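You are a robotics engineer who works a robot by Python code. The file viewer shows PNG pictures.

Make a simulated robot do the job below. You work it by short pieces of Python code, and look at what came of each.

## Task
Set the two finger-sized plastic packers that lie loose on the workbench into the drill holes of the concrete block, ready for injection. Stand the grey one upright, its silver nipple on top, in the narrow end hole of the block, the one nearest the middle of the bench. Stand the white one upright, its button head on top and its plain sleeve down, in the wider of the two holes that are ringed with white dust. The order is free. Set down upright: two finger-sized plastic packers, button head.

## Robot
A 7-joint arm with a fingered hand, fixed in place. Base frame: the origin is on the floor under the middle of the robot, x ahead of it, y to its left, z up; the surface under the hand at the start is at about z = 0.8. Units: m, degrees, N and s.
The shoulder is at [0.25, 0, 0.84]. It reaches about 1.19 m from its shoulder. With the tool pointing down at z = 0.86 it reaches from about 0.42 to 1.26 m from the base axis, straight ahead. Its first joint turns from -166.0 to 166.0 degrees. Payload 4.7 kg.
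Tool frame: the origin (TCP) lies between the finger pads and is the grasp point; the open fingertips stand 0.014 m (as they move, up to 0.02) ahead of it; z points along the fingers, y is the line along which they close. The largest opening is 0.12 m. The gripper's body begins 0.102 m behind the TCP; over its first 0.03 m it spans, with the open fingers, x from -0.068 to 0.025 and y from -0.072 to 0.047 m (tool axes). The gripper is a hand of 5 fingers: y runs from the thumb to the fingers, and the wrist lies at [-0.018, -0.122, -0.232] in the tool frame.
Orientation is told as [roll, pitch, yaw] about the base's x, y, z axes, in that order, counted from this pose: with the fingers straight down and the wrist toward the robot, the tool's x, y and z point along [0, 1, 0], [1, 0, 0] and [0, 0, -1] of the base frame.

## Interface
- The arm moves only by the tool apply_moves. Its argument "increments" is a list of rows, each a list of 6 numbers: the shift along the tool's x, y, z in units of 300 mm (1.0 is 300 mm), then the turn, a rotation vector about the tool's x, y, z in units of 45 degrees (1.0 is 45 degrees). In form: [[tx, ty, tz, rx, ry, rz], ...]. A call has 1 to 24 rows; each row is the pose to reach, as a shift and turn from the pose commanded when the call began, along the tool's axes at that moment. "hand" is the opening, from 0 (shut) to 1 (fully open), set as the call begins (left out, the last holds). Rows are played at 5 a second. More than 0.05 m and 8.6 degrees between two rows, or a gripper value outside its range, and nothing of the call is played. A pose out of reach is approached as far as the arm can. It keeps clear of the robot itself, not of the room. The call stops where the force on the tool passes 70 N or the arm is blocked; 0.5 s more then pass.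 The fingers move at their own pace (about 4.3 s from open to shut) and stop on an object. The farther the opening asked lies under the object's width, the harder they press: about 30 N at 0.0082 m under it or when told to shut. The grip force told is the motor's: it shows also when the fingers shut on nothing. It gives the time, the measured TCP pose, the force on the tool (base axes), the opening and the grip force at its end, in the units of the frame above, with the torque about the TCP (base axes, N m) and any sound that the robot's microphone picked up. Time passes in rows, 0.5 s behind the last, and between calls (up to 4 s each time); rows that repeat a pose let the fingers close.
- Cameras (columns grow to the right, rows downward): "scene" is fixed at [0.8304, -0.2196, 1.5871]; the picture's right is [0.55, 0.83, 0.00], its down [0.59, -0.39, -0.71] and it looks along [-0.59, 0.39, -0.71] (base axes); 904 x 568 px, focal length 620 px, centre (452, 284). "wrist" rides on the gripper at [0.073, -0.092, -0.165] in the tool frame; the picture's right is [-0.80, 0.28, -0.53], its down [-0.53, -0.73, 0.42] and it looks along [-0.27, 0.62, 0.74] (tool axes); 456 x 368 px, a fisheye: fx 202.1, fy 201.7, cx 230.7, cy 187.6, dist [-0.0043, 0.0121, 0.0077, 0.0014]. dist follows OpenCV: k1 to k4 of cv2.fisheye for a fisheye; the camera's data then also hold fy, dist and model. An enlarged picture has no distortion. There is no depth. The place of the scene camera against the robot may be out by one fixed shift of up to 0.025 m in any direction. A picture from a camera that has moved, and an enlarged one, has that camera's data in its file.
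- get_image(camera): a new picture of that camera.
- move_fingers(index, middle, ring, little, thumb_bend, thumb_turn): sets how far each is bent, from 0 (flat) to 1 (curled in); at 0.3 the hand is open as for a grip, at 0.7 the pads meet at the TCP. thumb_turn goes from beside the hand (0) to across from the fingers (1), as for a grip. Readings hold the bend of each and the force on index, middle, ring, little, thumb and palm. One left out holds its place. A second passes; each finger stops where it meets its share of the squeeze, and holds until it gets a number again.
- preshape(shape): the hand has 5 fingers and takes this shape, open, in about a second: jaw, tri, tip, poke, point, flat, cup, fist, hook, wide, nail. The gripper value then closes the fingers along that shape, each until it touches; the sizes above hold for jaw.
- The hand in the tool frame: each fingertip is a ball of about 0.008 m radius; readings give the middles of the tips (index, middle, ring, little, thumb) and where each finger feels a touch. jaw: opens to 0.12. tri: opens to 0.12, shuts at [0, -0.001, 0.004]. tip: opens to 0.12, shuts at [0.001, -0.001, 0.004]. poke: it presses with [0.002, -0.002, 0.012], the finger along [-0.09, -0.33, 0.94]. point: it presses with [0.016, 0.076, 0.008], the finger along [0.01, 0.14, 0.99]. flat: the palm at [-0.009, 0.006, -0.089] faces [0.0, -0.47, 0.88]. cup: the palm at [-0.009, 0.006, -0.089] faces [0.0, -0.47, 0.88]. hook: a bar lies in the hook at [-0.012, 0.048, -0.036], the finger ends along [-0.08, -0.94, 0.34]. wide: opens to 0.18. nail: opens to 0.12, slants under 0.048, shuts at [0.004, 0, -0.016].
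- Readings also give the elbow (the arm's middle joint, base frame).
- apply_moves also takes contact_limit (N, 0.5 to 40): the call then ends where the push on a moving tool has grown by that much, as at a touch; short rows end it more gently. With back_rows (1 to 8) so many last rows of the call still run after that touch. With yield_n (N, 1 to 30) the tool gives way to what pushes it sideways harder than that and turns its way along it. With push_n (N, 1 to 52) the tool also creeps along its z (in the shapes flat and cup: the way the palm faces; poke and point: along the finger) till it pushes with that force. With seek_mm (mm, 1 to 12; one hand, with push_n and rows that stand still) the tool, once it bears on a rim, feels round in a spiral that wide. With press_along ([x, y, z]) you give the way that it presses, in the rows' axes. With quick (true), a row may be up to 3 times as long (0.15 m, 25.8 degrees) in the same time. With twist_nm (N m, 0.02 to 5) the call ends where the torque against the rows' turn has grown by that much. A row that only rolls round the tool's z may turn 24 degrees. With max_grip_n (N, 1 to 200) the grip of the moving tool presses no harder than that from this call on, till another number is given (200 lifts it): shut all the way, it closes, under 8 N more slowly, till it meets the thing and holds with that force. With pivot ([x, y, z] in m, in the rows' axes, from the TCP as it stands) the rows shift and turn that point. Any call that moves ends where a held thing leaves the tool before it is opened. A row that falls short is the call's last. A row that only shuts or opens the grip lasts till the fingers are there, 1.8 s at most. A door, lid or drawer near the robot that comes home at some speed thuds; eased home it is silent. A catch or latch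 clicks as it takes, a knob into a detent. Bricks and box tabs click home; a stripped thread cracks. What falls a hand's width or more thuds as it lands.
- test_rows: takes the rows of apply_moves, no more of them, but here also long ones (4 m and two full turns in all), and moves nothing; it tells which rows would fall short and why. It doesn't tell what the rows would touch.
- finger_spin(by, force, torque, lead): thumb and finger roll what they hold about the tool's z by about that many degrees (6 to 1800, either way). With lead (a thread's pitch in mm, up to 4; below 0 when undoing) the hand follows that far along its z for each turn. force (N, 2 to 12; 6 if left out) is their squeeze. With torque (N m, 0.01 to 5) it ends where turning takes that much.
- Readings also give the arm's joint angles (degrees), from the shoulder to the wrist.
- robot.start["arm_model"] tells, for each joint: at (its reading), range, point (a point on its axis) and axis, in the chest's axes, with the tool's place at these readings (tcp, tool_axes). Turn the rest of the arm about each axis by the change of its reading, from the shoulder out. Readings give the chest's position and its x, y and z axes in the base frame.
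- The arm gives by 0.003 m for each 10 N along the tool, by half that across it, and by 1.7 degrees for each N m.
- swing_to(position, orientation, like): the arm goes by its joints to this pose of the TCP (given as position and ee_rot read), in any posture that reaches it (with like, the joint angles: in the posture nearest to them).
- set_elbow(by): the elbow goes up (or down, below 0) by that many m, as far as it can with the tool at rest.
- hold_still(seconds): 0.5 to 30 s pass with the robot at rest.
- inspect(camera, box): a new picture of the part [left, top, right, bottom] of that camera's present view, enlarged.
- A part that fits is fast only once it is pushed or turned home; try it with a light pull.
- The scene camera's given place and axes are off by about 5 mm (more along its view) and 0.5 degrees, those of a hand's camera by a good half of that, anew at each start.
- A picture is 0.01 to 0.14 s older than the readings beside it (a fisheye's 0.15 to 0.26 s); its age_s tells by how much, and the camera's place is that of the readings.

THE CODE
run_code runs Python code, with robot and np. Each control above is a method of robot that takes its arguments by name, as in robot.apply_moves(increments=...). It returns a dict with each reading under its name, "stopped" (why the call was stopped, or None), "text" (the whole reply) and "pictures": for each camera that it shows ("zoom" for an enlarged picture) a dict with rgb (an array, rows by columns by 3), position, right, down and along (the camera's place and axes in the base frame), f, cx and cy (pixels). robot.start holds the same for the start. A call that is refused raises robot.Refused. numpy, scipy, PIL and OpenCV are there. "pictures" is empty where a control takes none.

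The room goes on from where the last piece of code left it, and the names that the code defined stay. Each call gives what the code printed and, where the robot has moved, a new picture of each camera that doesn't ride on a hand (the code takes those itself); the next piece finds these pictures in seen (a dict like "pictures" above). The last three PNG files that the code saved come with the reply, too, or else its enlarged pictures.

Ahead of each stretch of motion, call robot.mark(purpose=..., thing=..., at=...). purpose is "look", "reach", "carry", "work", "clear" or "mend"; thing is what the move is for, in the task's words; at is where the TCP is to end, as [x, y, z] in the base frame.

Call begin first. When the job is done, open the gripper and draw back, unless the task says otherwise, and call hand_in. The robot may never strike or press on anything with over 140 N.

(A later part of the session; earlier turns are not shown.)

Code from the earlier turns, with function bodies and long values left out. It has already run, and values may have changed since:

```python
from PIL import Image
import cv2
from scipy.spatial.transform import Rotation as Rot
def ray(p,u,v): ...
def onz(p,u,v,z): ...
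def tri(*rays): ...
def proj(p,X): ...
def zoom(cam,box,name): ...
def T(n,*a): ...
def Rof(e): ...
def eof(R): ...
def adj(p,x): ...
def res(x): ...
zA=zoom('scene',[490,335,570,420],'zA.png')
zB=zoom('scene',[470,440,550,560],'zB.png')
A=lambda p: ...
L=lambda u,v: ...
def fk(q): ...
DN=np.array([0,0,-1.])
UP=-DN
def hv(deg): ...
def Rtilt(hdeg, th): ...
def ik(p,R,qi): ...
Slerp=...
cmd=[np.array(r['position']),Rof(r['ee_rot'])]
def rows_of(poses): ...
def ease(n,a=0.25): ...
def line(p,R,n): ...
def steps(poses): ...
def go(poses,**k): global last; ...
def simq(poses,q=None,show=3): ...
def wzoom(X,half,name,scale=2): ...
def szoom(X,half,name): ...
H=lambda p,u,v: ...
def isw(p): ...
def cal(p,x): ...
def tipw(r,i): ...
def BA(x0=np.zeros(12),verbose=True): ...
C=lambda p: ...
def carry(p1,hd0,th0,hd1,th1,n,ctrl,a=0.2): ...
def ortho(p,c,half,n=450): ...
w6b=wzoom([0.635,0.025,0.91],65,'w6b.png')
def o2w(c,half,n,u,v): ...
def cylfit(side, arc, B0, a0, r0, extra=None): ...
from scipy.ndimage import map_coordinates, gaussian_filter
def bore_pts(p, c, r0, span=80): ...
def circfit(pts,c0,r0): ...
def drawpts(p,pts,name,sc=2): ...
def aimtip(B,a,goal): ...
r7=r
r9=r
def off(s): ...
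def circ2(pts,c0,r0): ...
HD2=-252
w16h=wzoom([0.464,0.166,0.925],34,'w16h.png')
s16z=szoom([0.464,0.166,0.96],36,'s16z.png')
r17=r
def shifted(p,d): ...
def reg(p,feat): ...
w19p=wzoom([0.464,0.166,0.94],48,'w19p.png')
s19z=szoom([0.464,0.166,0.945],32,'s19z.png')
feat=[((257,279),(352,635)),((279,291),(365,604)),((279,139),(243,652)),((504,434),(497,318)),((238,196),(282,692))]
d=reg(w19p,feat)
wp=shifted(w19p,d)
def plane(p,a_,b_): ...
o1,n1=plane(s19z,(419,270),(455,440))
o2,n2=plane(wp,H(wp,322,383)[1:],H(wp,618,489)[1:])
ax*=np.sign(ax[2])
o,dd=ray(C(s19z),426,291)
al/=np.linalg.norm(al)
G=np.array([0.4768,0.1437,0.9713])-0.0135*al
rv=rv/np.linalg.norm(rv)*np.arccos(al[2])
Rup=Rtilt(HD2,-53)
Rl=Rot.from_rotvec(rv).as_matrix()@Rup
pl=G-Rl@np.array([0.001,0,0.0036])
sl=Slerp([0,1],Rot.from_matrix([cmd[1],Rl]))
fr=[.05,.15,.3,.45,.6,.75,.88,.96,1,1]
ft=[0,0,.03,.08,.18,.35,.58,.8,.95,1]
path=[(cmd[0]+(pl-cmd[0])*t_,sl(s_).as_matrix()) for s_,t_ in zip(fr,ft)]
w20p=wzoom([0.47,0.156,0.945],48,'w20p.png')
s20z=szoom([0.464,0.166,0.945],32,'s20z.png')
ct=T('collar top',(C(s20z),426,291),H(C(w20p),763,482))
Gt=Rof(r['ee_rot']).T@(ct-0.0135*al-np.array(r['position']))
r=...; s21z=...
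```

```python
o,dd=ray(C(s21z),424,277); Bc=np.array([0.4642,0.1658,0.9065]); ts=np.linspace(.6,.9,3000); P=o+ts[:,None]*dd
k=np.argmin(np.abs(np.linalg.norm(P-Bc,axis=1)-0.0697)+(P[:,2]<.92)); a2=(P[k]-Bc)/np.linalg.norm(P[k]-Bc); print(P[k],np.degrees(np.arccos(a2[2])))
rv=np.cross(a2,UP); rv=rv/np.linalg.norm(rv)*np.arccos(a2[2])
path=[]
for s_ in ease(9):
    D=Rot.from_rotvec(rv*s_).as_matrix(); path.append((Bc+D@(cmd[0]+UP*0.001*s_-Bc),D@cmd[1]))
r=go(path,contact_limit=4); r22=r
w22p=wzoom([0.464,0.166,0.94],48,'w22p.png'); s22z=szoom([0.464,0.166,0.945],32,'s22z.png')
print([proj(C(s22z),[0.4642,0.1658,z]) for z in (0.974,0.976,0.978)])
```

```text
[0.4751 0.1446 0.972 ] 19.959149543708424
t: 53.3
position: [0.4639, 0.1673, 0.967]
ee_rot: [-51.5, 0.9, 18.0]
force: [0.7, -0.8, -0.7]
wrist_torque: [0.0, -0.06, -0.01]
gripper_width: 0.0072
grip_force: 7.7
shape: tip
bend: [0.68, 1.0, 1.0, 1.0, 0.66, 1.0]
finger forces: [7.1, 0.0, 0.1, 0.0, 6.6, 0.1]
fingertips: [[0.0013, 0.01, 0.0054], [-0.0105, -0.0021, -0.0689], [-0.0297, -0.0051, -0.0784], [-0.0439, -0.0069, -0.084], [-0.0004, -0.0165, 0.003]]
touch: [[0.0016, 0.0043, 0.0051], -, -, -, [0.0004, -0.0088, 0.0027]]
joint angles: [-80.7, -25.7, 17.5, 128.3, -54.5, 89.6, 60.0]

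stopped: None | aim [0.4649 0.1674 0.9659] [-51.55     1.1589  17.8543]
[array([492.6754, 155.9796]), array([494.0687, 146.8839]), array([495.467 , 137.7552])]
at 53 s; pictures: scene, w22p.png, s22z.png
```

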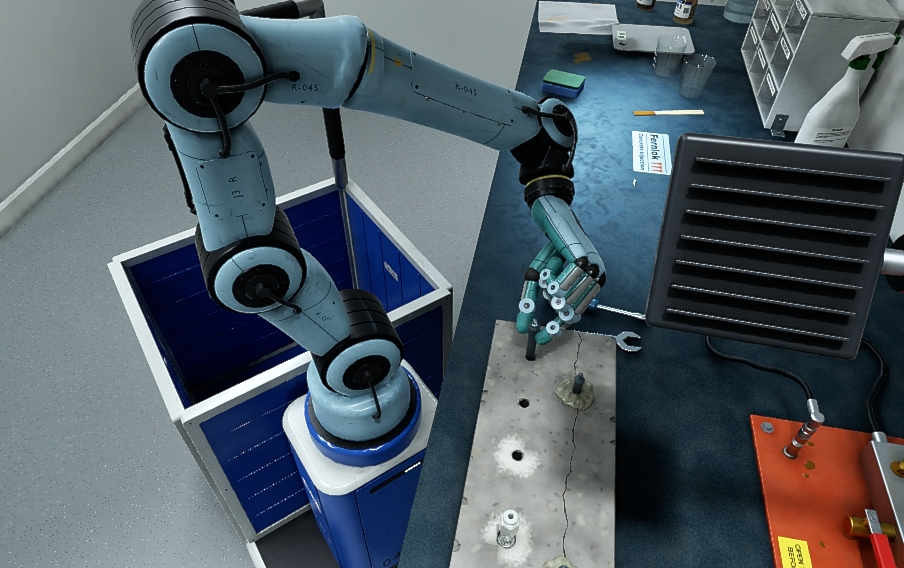

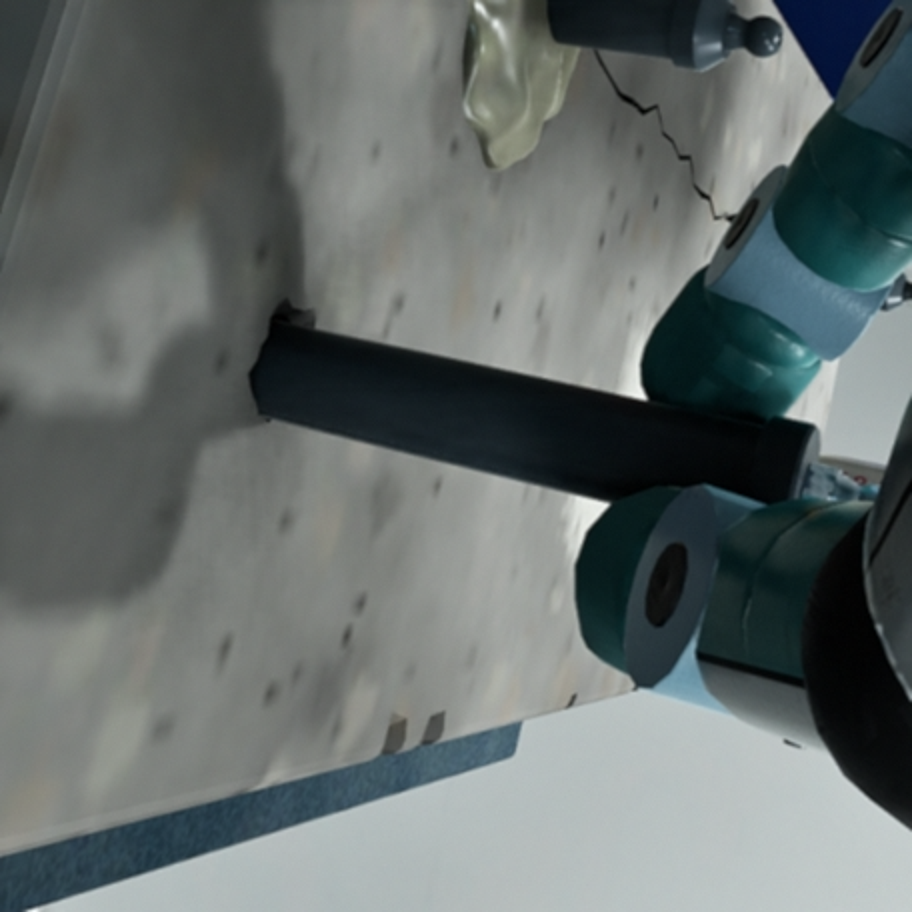

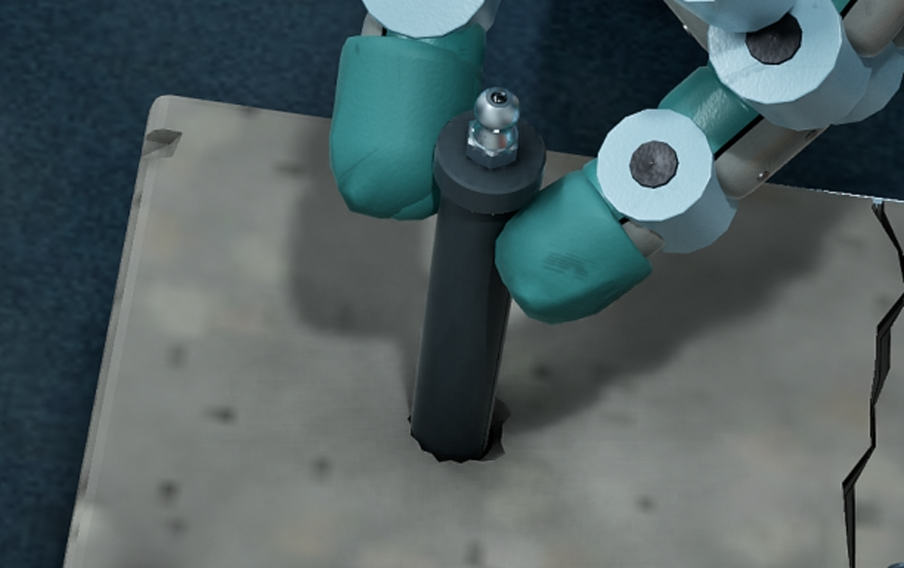

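```python
feat=[((353,179),(286,519)),((257,279),(346,635)),((279,139),(224,651)),((520,105),(261,253)),((598,206),(375,150)),((504,434),(497,311)),((238,196),(270,692))]
d=reg(w22p,feat); wp=shifted(w22p,d)
ct=T('collar top',(C(s22z),490,154),H(C(wp),806,489))
dl=np.clip(np.r_[Bc[:2]-ct[:2],0]*0.7,-.0013,.0013); print(dl)
robot.mark(purpose='carry',thing='grey packer',at=[0.465,0.168,0.93])
R=cmd[1]; p=cmd[0]+dl
r=go([(p+DN*d_,R) for d_ in (0.001,0.0025,0.0045,0.007,0.010,0.014,0.018)],contact_limit=3); r23=r
w23p=wzoom([0.464,0.166,0.935],48,'w23p.png'); s23z=szoom([0.464,0.166,0.945],32,'s23z.png')
```

```text
[0.0019 0.0004 0.0009] [ 0.   0.8 -0.7  0.2  0.4 -0.8  0.4 -0.8  0.7  0.9 -0.7 -0.5 -0.  -0.1  1.9  0.4  0.9]
collar top [0.4661 0.1634 0.9778] [0.0002 0.0002]
[-0.0013  0.0013  0.    ]
t: 55.5
position: [0.4639, 0.1701, 0.9514]
ee_rot: [-51.7, 1.0, 17.9]
force: [0.1, -1.0, 0.8]
wrist_torque: [0.0, 0.01, -0.03]
gripper_width: 0.0075
grip_force: 7.8
shape: tip
bend: [0.68, 1.0, 1.0, 1.0, 0.66, 1.0]
finger forces: [7.1, 0.1, 0.0, 0.1, 7.1, 0.0]
fingertips: [[0.0013, 0.01, 0.0054], [-0.0105, -0.0021, -0.0689], [-0.0297, -0.0051, -0.0784], [-0.0439, -0.0069, -0.084], [0.0015, -0.015, 0.003]]
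touch: [[0.0021, 0.0049, 0.0055], -, -, -, [-0.0004, -0.0075, 0.003]]
joint angles: [-81.1, -25.1, 18.6, 128.9, -54.4, 88.6, 62.0]

stopped: stopped in row 7: the force on the tool changed by as much as was asked; the commanded pose now lies on the row's line, as far along as the tool got | aim [0.4636 0.1687 0.9479] [-51.55     1.1589  17.8543]
at 56 s; pictures: scene, w23p.png, s23z.png
```

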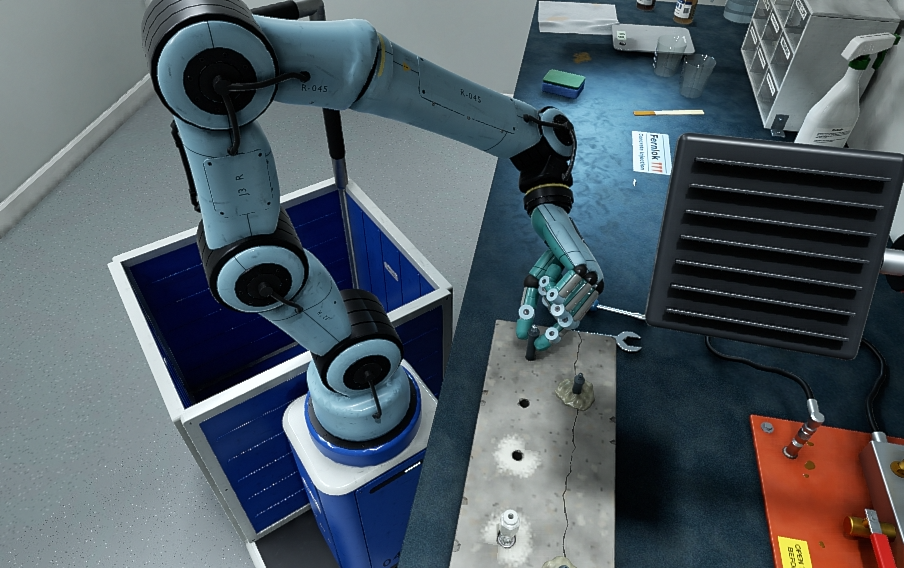

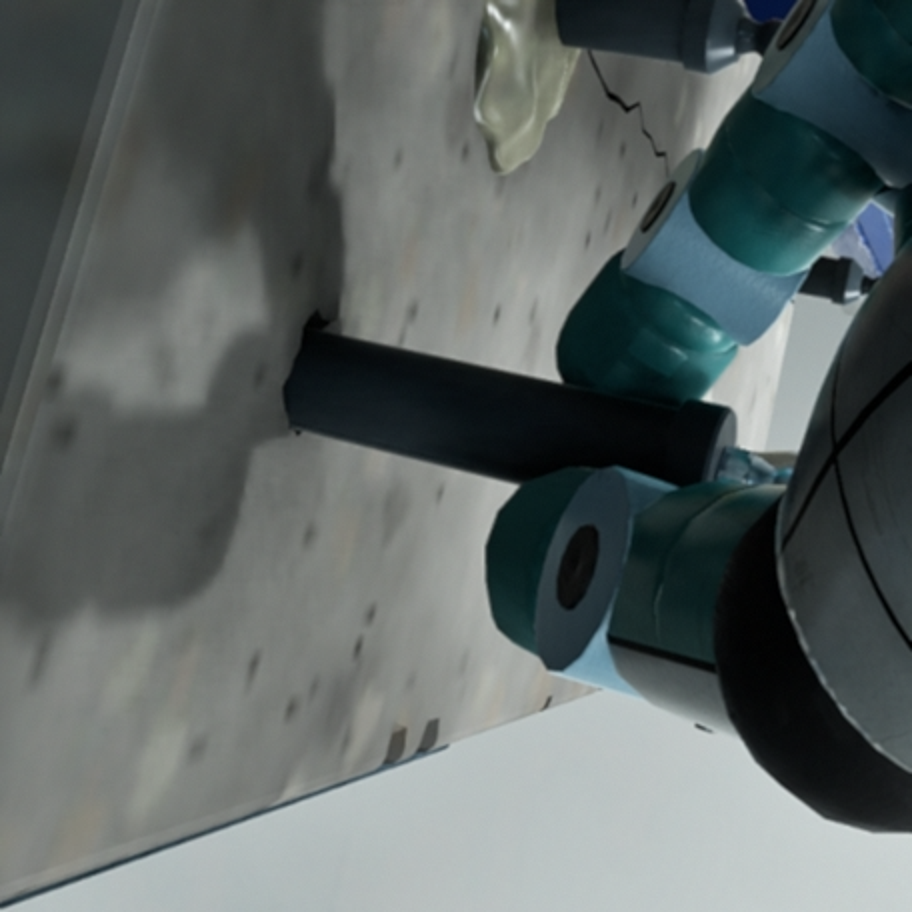

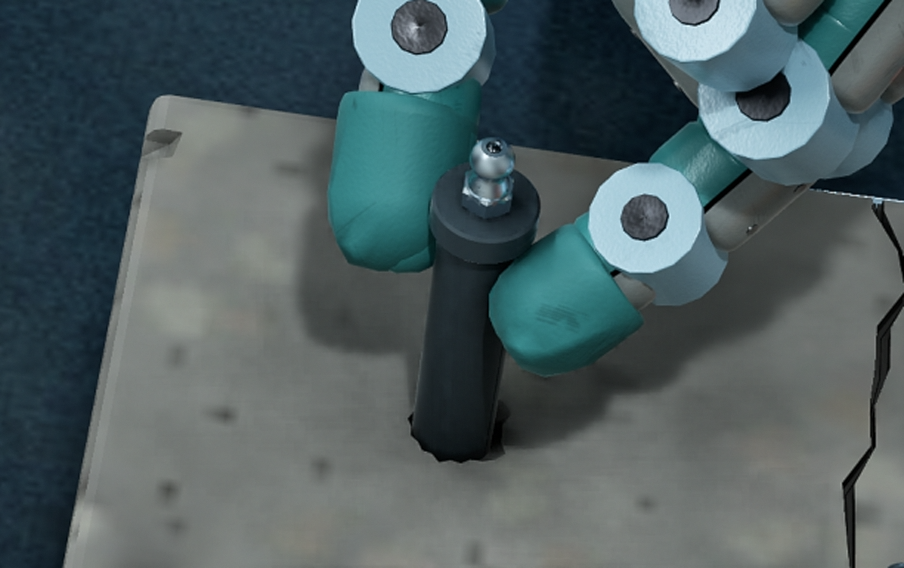

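```python
cmd[:]=[np.array([p[0],p[1],r['position'][2]]),R]
ct=T('collar top',(C(s23z),485,204),H(C(shifted(w23p,d)),721,470))
p=cmd[0]+np.array([0.0002,-0.0004,0])
r=go([(p+DN*d_,R) for d_ in np.arange(0.003,0.0271,0.003)],contact_limit=5,max_grip_n=11); r24=r
w24p=wzoom([0.464,0.166,0.93],48,'w24p.png'); s24z=szoom([0.464,0.166,0.945],32,'s24z.png')
```

```text
collar top [0.4639 0.1663 0.9627] [0.0001 0.0001]
t: 56.6
position: [0.4633, 0.1691, 0.9514]
ee_rot: [-51.7, 1.0, 17.9]
force: [-1.8, 0.4, 0.6]
wrist_torque: [0.04, 0.01, -0.02]
gripper_width: 0.0075
grip_force: 11.3
shape: tip
bend: [0.68, 1.0, 1.0, 1.0, 0.66, 1.0]
finger forces: [9.6, 0.0, 0.0, 0.1, 11.1, 0.1]
fingertips: [[0.0017, 0.0094, 0.0048], [-0.0105, -0.0021, -0.0689], [-0.0297, -0.0051, -0.0784], [-0.0439, -0.0069, -0.084], [0.0015, -0.015, 0.003]]
touch: [[0.0011, 0.0034, 0.0048], -, -, -, [0.0001, -0.0084, 0.0023]]
joint angles: [-81.1, -25.1, 18.7, 128.9, -54.4, 88.5, 62.0]

stopped: stopped in row 3: the force on the tool changed by as much as was asked; the commanded pose now lies on the row's line, as far along as the tool got | aim [0.4638 0.1683 0.9244] [-51.55     1.1589  17.8543]
at 57 s; pictures: scene, w24p.png, s24z.png
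```

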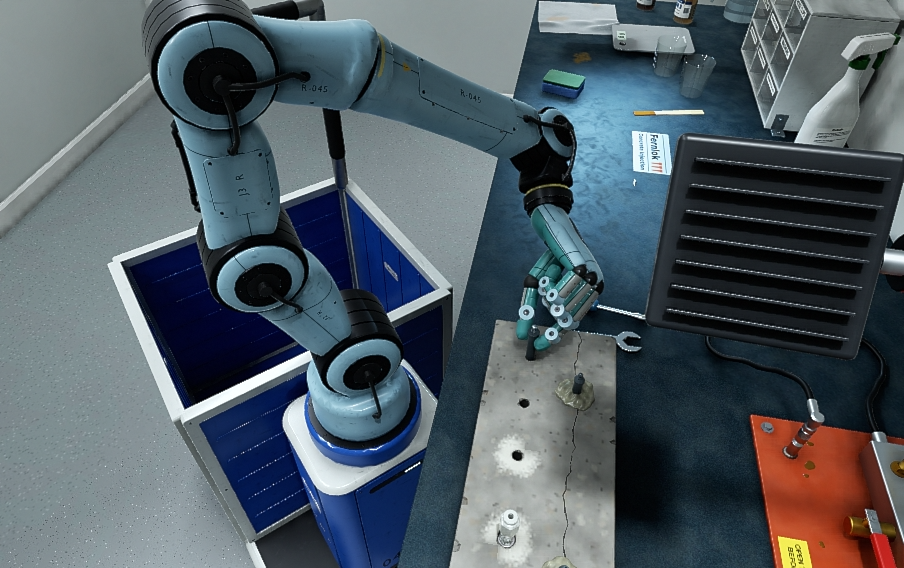

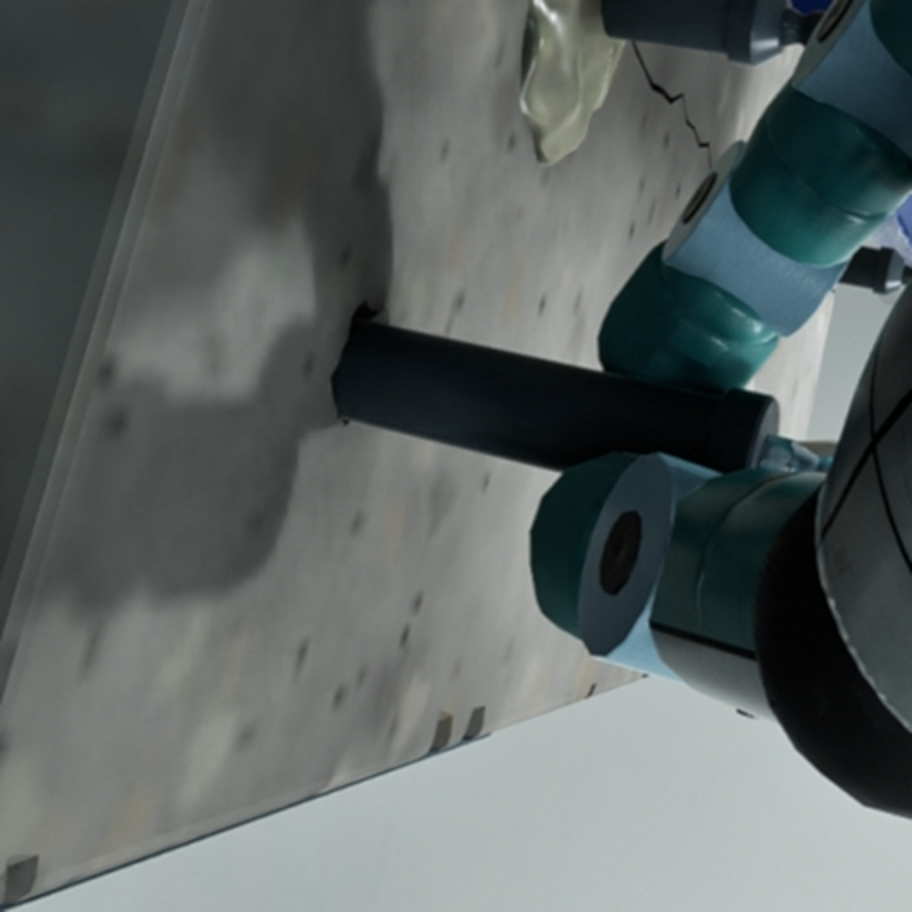

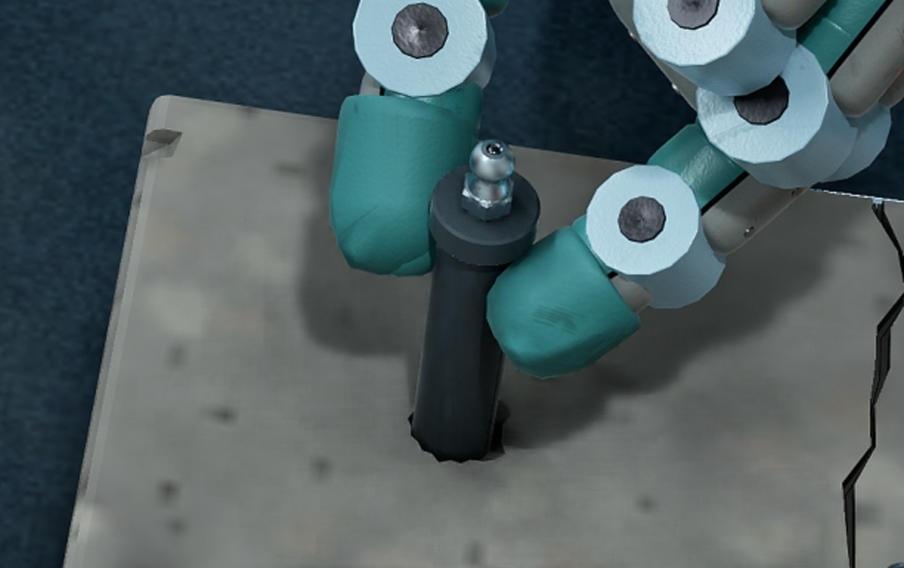

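```python
cmd[:]=[np.array([p[0],p[1],r['position'][2]]),R]
robot.mark(purpose='work',thing='grey packer',at=[0.464,0.168,0.93])
r=go([(cmd[0],R)]*4,push_n=12,seek_mm=1.5,press_along=list(map(float,R.T@DN)),max_grip_n=16); r25=r
print(r['text'][-400:])
w25p=wzoom([0.464,0.166,0.93],48,'w25p.png'); s25z=szoom([0.464,0.166,0.945],32,'s25z.png')
```

```text
t: 73.4
position: [0.4635, 0.1695, 0.95]
ee_rot: [-51.7, 0.9, 17.9]
force: [2.0, 3.6, 5.5]
mean force: [-0.36, 0.85, 5.5]
wrist_torque: [-0.01, -0.03, -0.01]
gripper_width: 0.006
grip_force: 16.2
shape: tip
bend: [0.68, 1.0, 1.0, 1.0, 0.66, 1.0]
finger forces: [16.9, 0.0, 0.0, 0.0, 14.4, 0.1]
fingertips: [[0.0017, 0.0094, 0.0048], [-0.0103, -0.0014, -0.0703], [-0.0297, -0.0051, -0.0784], [-0.0439, -0.0069, -0.084], [0.001, -0.0137, 0.0031]]
touch: [[0.0013, 0.0052, 0.0048], -, -, -, [0.0008, -0.0079, 0.0026]]
joint angles: [-81.2, -25.4, 19.1, 128.9, -54.5, 88.5, 62.3]

stopped: None | aim [0.4638 0.1683 0.9514] [-51.55     1.1589  17.8543]
031]]
touch: [[0.0013, 0.0052, 0.0048], -, -, -, [0.0008, -0.0079, 0.0026]]
joint angles: [-81.2, -25.4, 19.1, 128.9, -54.5, 88.5, 62.3]
elbow: [0.236, -0.0876, 1.3075]
joints allow a turn about the tool's z of: [60.0, -190.0]
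the tool went since the first touch: [0.0001, -0.0002, -0.0007]
chest position: [0.2506, -0.0, 0.8385]
chest axes: [[1.0, 0.0, 0.0], [0.0, 1.0, -0.0001], [0.0, 0.0001, 1.0]]
at 73 s; pictures: scene, w25p.png, s25z.png
```

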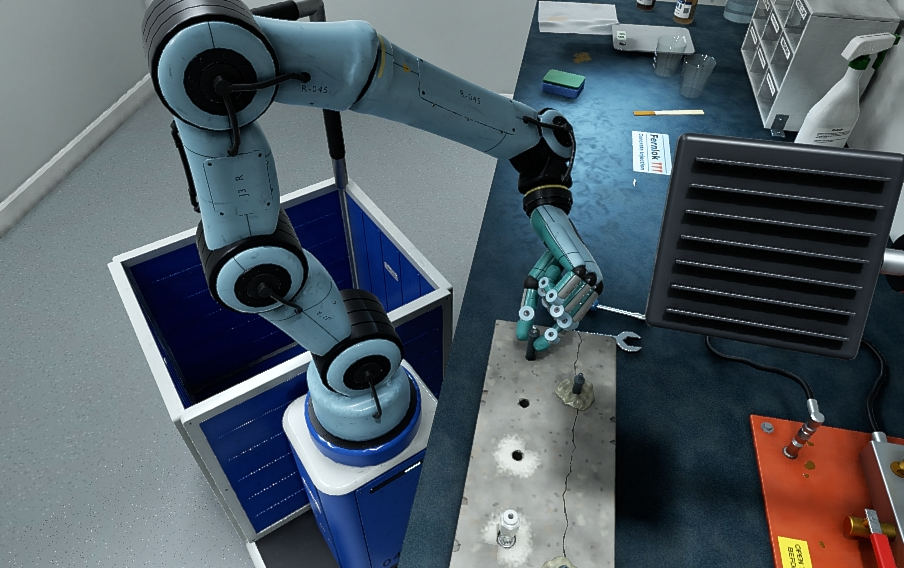

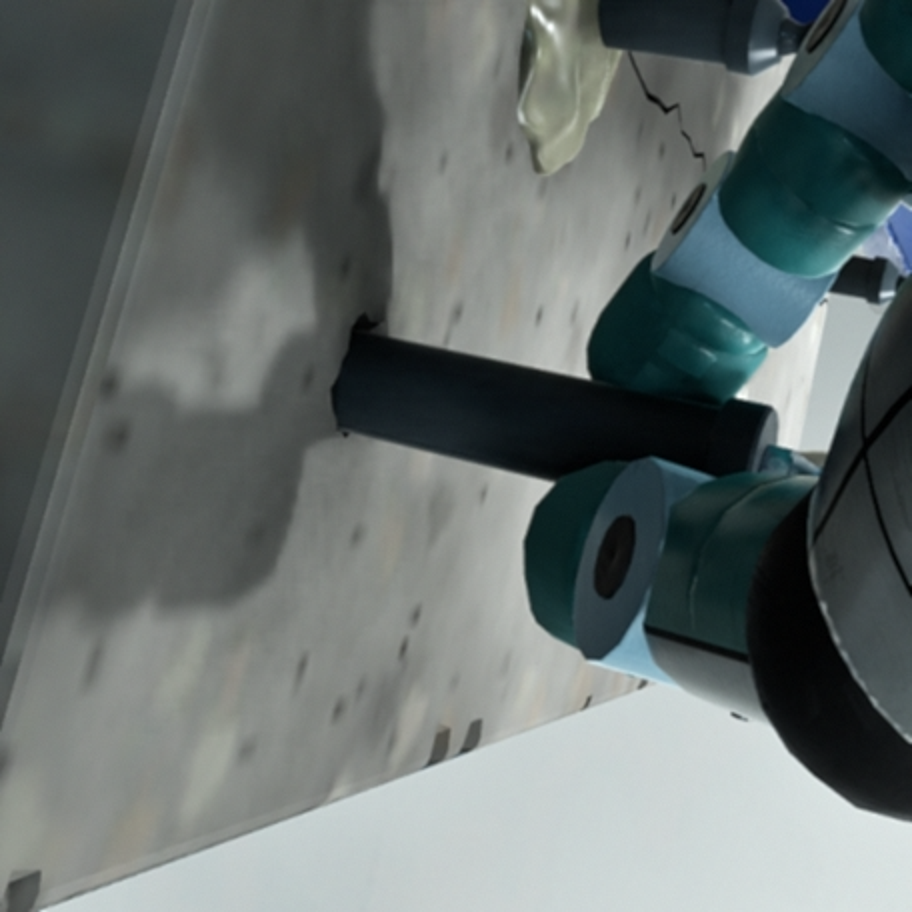

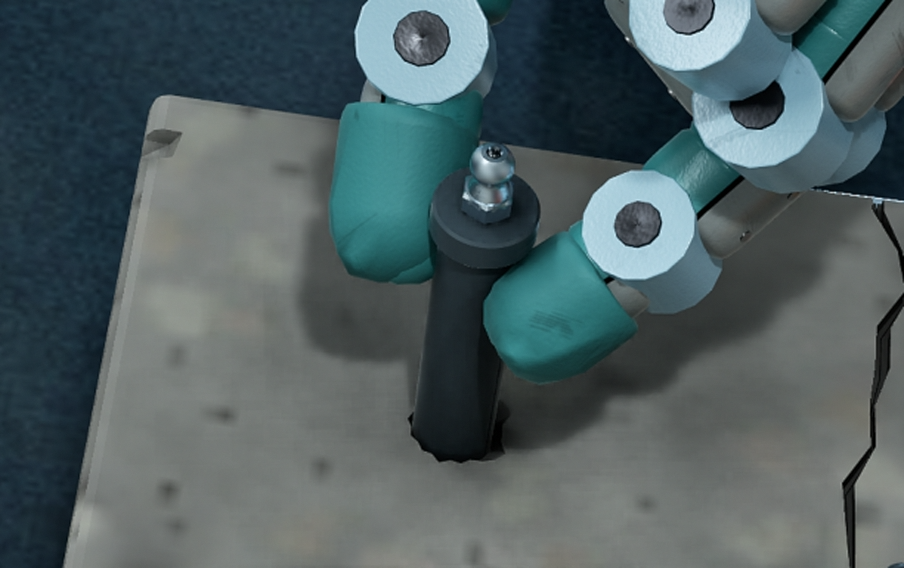

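```python
def enh(p,u,v,h):
    a=p['rgb'][v-h:v+h,u-h:u+h].astype(float).mean(2); a=gaussian_filter(a,1.0)
    return cv2.resize((np.clip(a/40,0,1)**0.6*255).astype('u1'),(400,400),interpolation=cv2.INTER_CUBIC)
u3,v3=proj(C(w6b),[0.571,0.061,0.909]).astype(int)
Image.fromarray(np.vstack([np.hstack([enh(zA,453,150,50),enh(s16z,446,476,55),enh(zA,413,458,55)]),np.hstack([enh(zB,487,76,40),enh(zB,435,469,55),enh(w16h,200,196,45)])])).save('holes.png')
```

```text
at 73 s; pictures: holes.png
```

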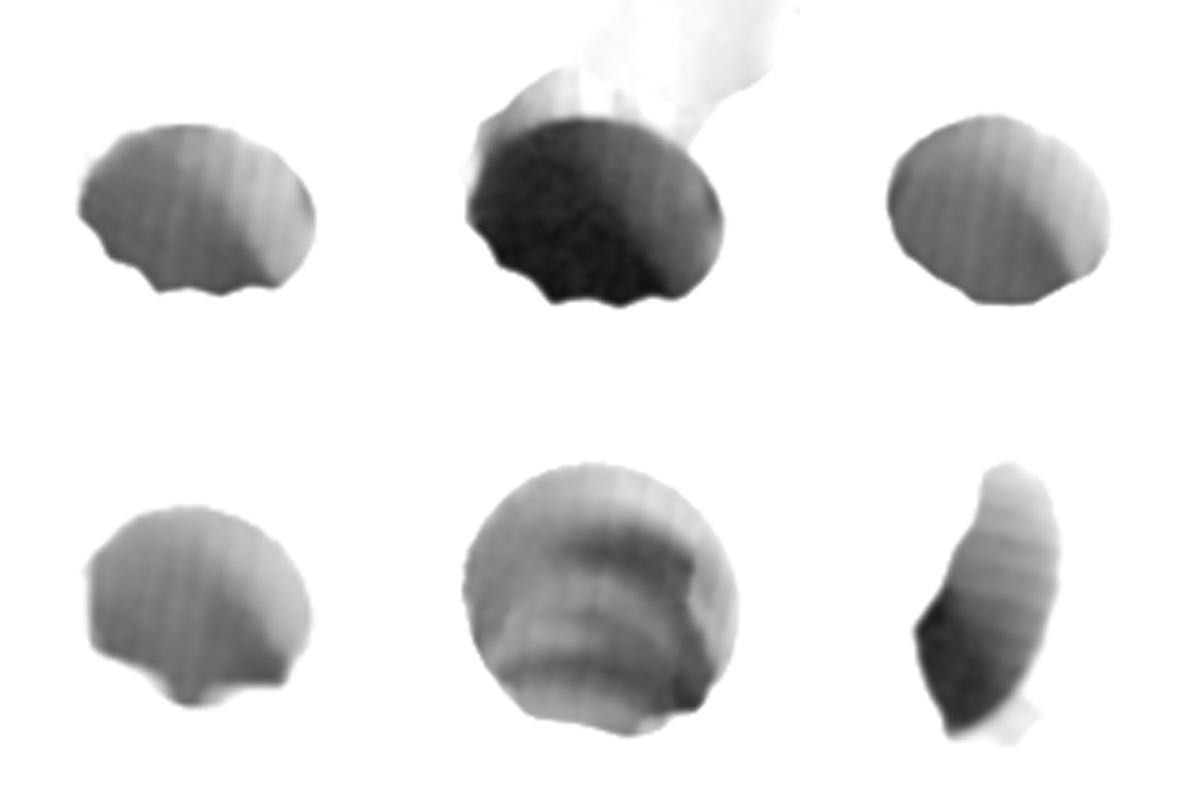

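```python
r=go([(cmd[0],cmd[1])]*7,push_n=20,press_along=list(map(float,cmd[1].T@DN)),max_grip_n=24); r26=r
print(r['text'][-330:])
w26p=wzoom([0.464,0.166,0.93],48,'w26p.png'); s26z=szoom([0.464,0.166,0.945],32,'s26z.png')
```

```text
t: 75.0
position: [0.4619, 0.1689, 0.9483]
ee_rot: [-51.7, 0.5, 17.9]
force: [0.4, 0.5, 19.2]
mean force: [0.7, 1.15, 15.17]
wrist_torque: [-0.02, -0.1, -0.04]
gripper_width: 0.0061
grip_force: 24.6
shape: tip
bend: [0.68, 1.0, 1.0, 1.0, 0.66, 1.0]
finger forces: [24.2, 0.0, 0.0, 0.0, 24.2, 0.0]
fingertips: [[0.0017, 0.0094, 0.0048], [-0.0103, -0.0014, -0.0703], [-0.0297, -0.0051, -0.0784], [-0.0439, -0.0069, -0.084], [-0.0006, -0.0144, 0.0033]]
touch: [[0.0008, 0.0049, 0.0058], -, -, -, [-0.0012, -0.0084, 0.0028]]
joint angles: [-81.3, -25.3, 19.4, 128.9, -54.6, 88.5, 62.8]

stopped: None | aim [0.4635 0.1695 0.95  ] [-51.7   0.9  17.9]
0049, 0.0058], -, -, -, [-0.0012, -0.0084, 0.0028]]
joint angles: [-81.3, -25.3, 19.4, 128.9, -54.6, 88.5, 62.8]
elbow: [0.2356, -0.0869, 1.3083]
joints allow a turn about the tool's z of: [70.0, -190.0]
chest position: [0.2503, -0.0002, 0.8386]
chest axes: [[1.0, -0.0001, 0.0002], [0.0001, 1.0, 0.0001], [-0.0002, -0.0001, 1.0]]
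at 75 s; pictures: scene, w26p.png, s26z.png
```

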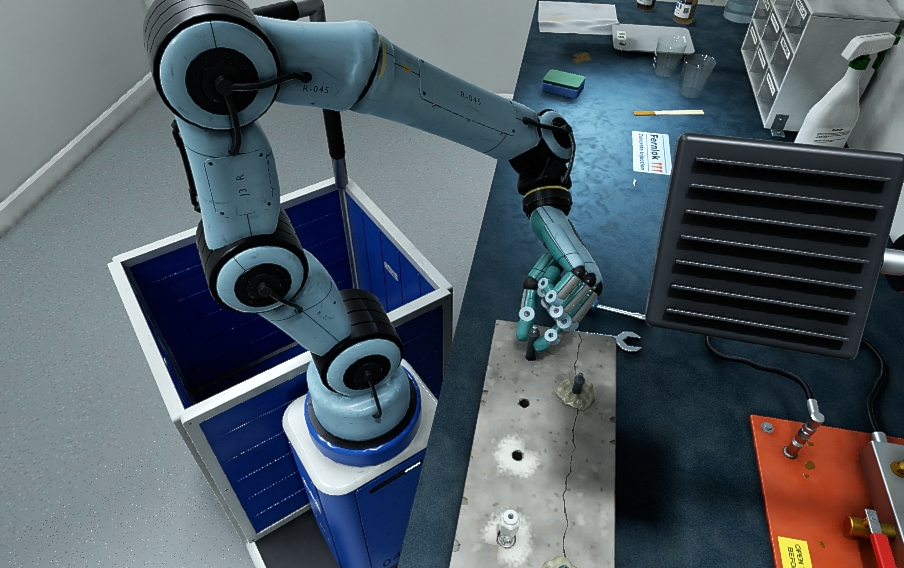

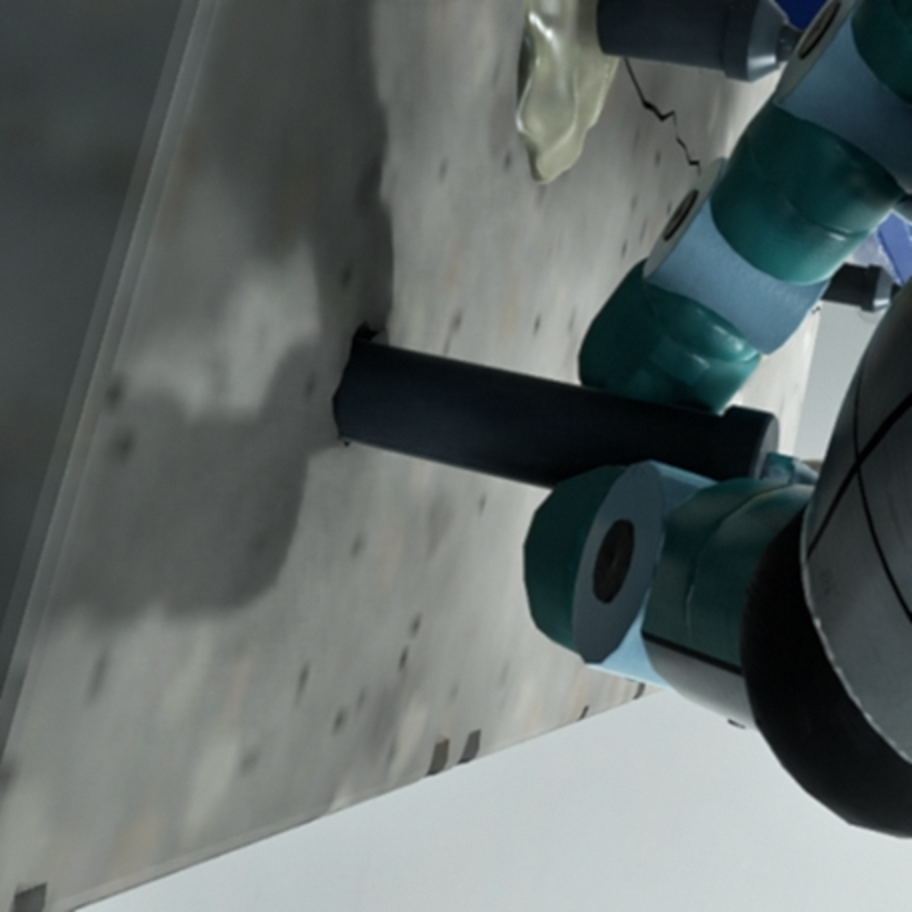

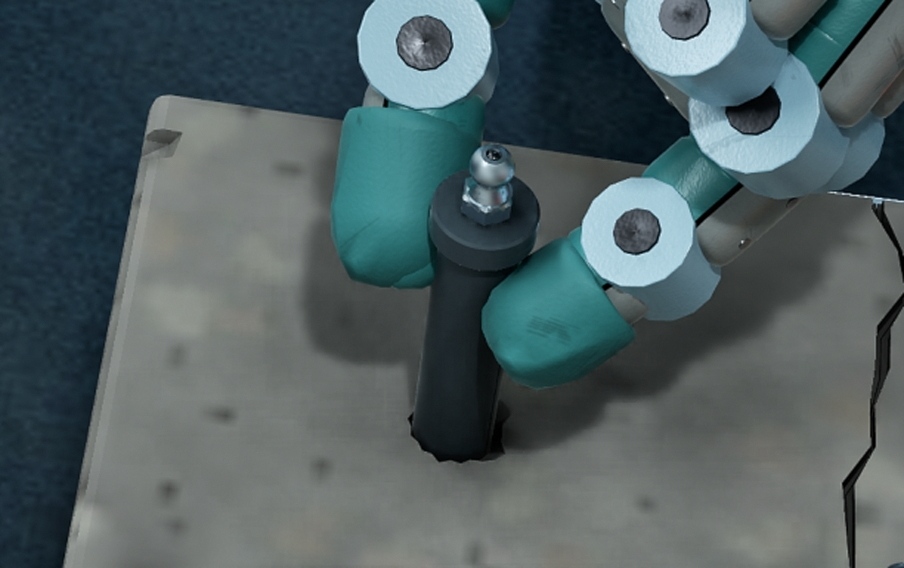

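```python
p=cmd[0].copy();R=cmd[1]
r=go([(p+UP*d_,R) for d_ in (0.002,0.004,0.0058,0.0058,0.0058)],max_grip_n=12); r27=r
s27z=szoom([0.464,0.166,0.945],32,'s27z.png')
```

```text
t: 76.1
position: [0.4629, 0.169, 0.9469]
ee_rot: [-51.6, 1.0, 18.0]
force: [0.5, 6.1, -3.1]
mean force: [0.01, 6.4, -2.71]
wrist_torque: [0.05, 0.03, 0.03]
gripper_width: 0.0077
grip_force: 12.3
shape: tip
bend: [0.67, 1.0, 1.0, 1.0, 0.66, 1.0]
finger forces: [13.6, 0.0, 0.1, 0.0, 11.6, 0.0]
fingertips: [[0.0015, 0.0113, 0.0045], [-0.0103, -0.0014, -0.0703], [-0.0297, -0.0051, -0.0784], [-0.0439, -0.0069, -0.084], [-0.0006, -0.0144, 0.0033]]
touch: [[0.0014, 0.0052, 0.0052], -, -, -, [-0.0023, -0.0067, 0.0027]]
joint angles: [-81.2, -25.4, 19.3, 129.0, -54.3, 88.2, 62.5]

stopped: None | aim [0.4619 0.1689 0.9541] [-51.7   0.5  17.9]
at 76 s; pictures: scene, s27z.png
```

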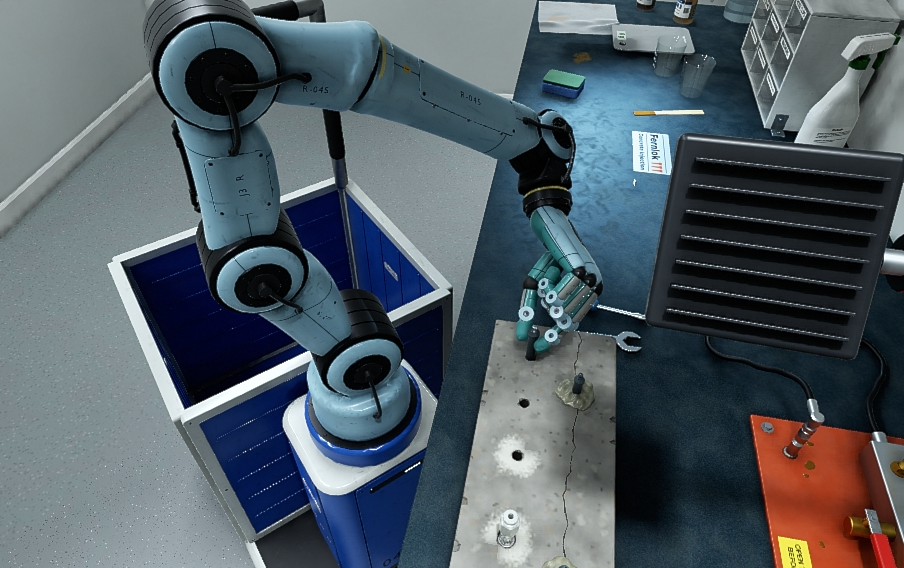

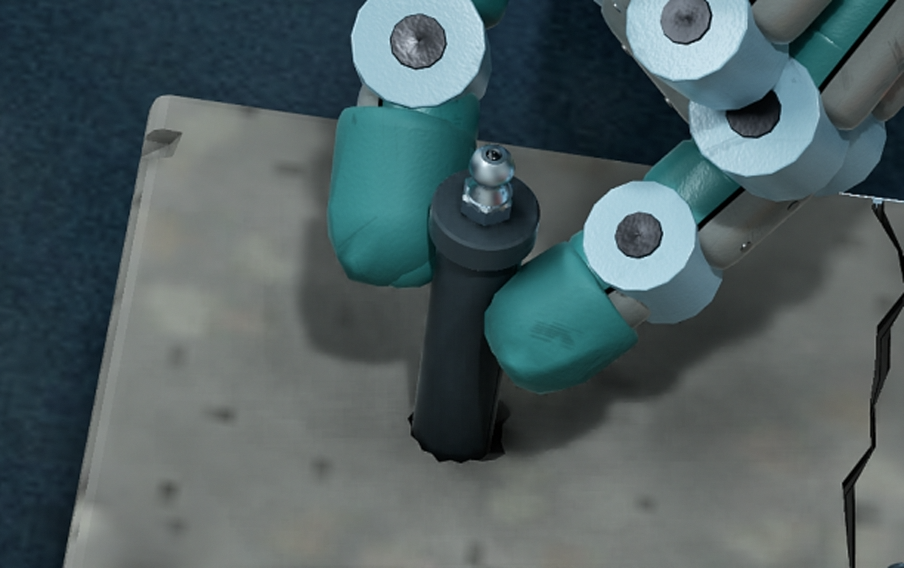

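```python
cmd[:]=[np.array(r['position'])+np.array([0,-0.0015,0.001]),Rof(r['ee_rot'])]; R=cmd[1]
end=cmd[0]-R[:,2]*0.10+UP*0.06
robot.mark(purpose='clear',thing='grey packer',at=list(map(float,end)))
r=go([(cmd[0],R)],hand=0.28)
r=go(line(end,R,8),hand=0.6)
sF1=szoom([0.464,0.166,0.945],32,'sF1.png'); sF2=szoom([0.641,-0.009,0.945],40,'sF2.png'); wF=wzoom([0.52,0.11,0.935],50,'wF.png')
```

```text
t: 78.4
position: [0.4631, 0.1689, 0.9468]
ee_rot: [-51.8, 0.9, 17.9]
force: [0.1, -1.1, 0.2]
mean force: [0.06, 0.53, -0.11]
wrist_torque: [-0.02, 0.01, 0.0]
gripper_width: 0.0357
grip_force: 0.1
shape: tip
bend: [0.58, 0.93, 0.96, 0.97, 0.58, 1.0]
finger forces: [0.0, 0.0, 0.0, 0.0, 0.0, 0.0]
fingertips: [[0.0002, 0.0259, 0.0051], [-0.0097, -0.0047, -0.0556], [-0.03, -0.0067, -0.0687], [-0.0434, -0.009, -0.0753], [-0.0003, -0.0276, 0.003]]
joint angles: [-81.2, -25.3, 19.4, 128.9, -54.3, 88.3, 62.5]

stopped: None | aim [0.4629 0.1675 0.9479] [-51.6   1.   18. ]
t: 80.6
position: [0.4403, 0.2429, 1.0693]
ee_rot: [-51.8, 0.9, 17.9]
force: [-0.6, -0.4, 0.4]
wrist_torque: [-0.02, 0.0, 0.01]
gripper_width: 0.0688
grip_force: 0.1
shape: tip
bend: [0.46, 0.93, 0.95, 0.96, 0.48, 1.0]
finger forces: [0.0, 0.1, 0.1, 0.0, 0.0, 0.0]
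fingertips: [[-0.0003, 0.0437, 0.0058], [-0.0097, -0.0047, -0.0556], [-0.0294, -0.0082, -0.066], [-0.0424, -0.0088, -0.0723], [-0.0002, -0.045, 0.0029]]
joint angles: [-86.4, -17.9, 12.5, 112.8, -52.9, 101.4, 52.7]

stopped: None | aim [0.4397 0.2424 1.07  ] [-51.6   1.   18. ]
at 81 s; pictures: scene, sF1.png, sF2.png, wF.png
```

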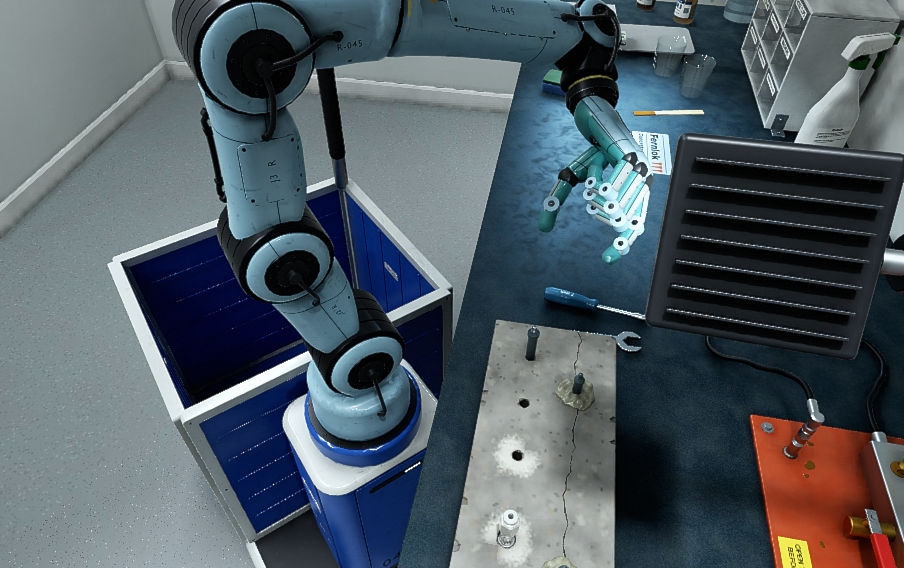

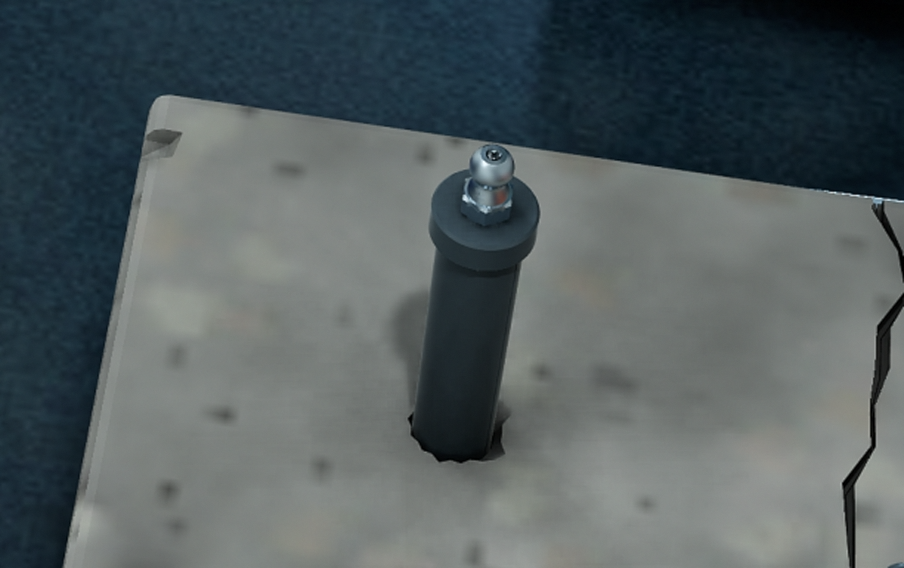

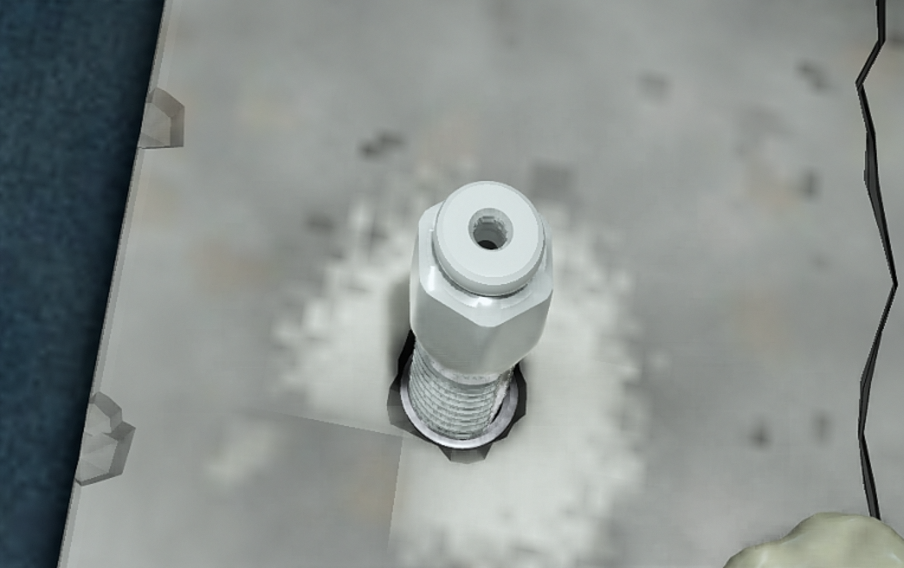

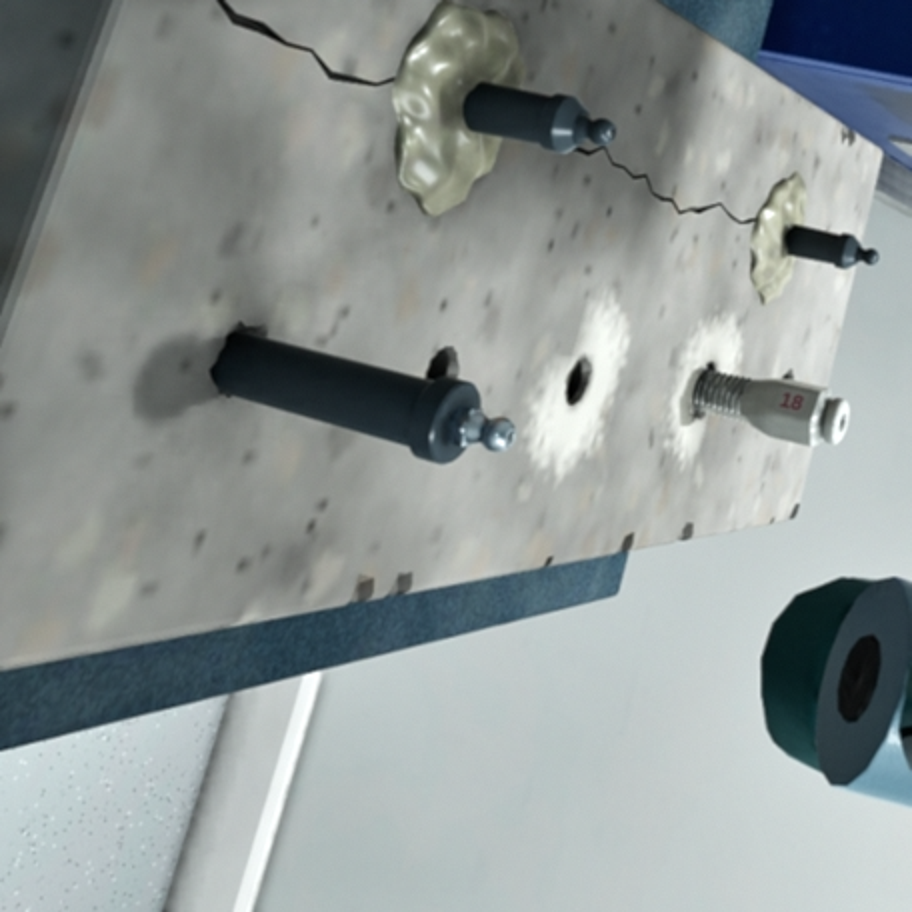

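Request:
hand_in()

```text
Handed in.
```

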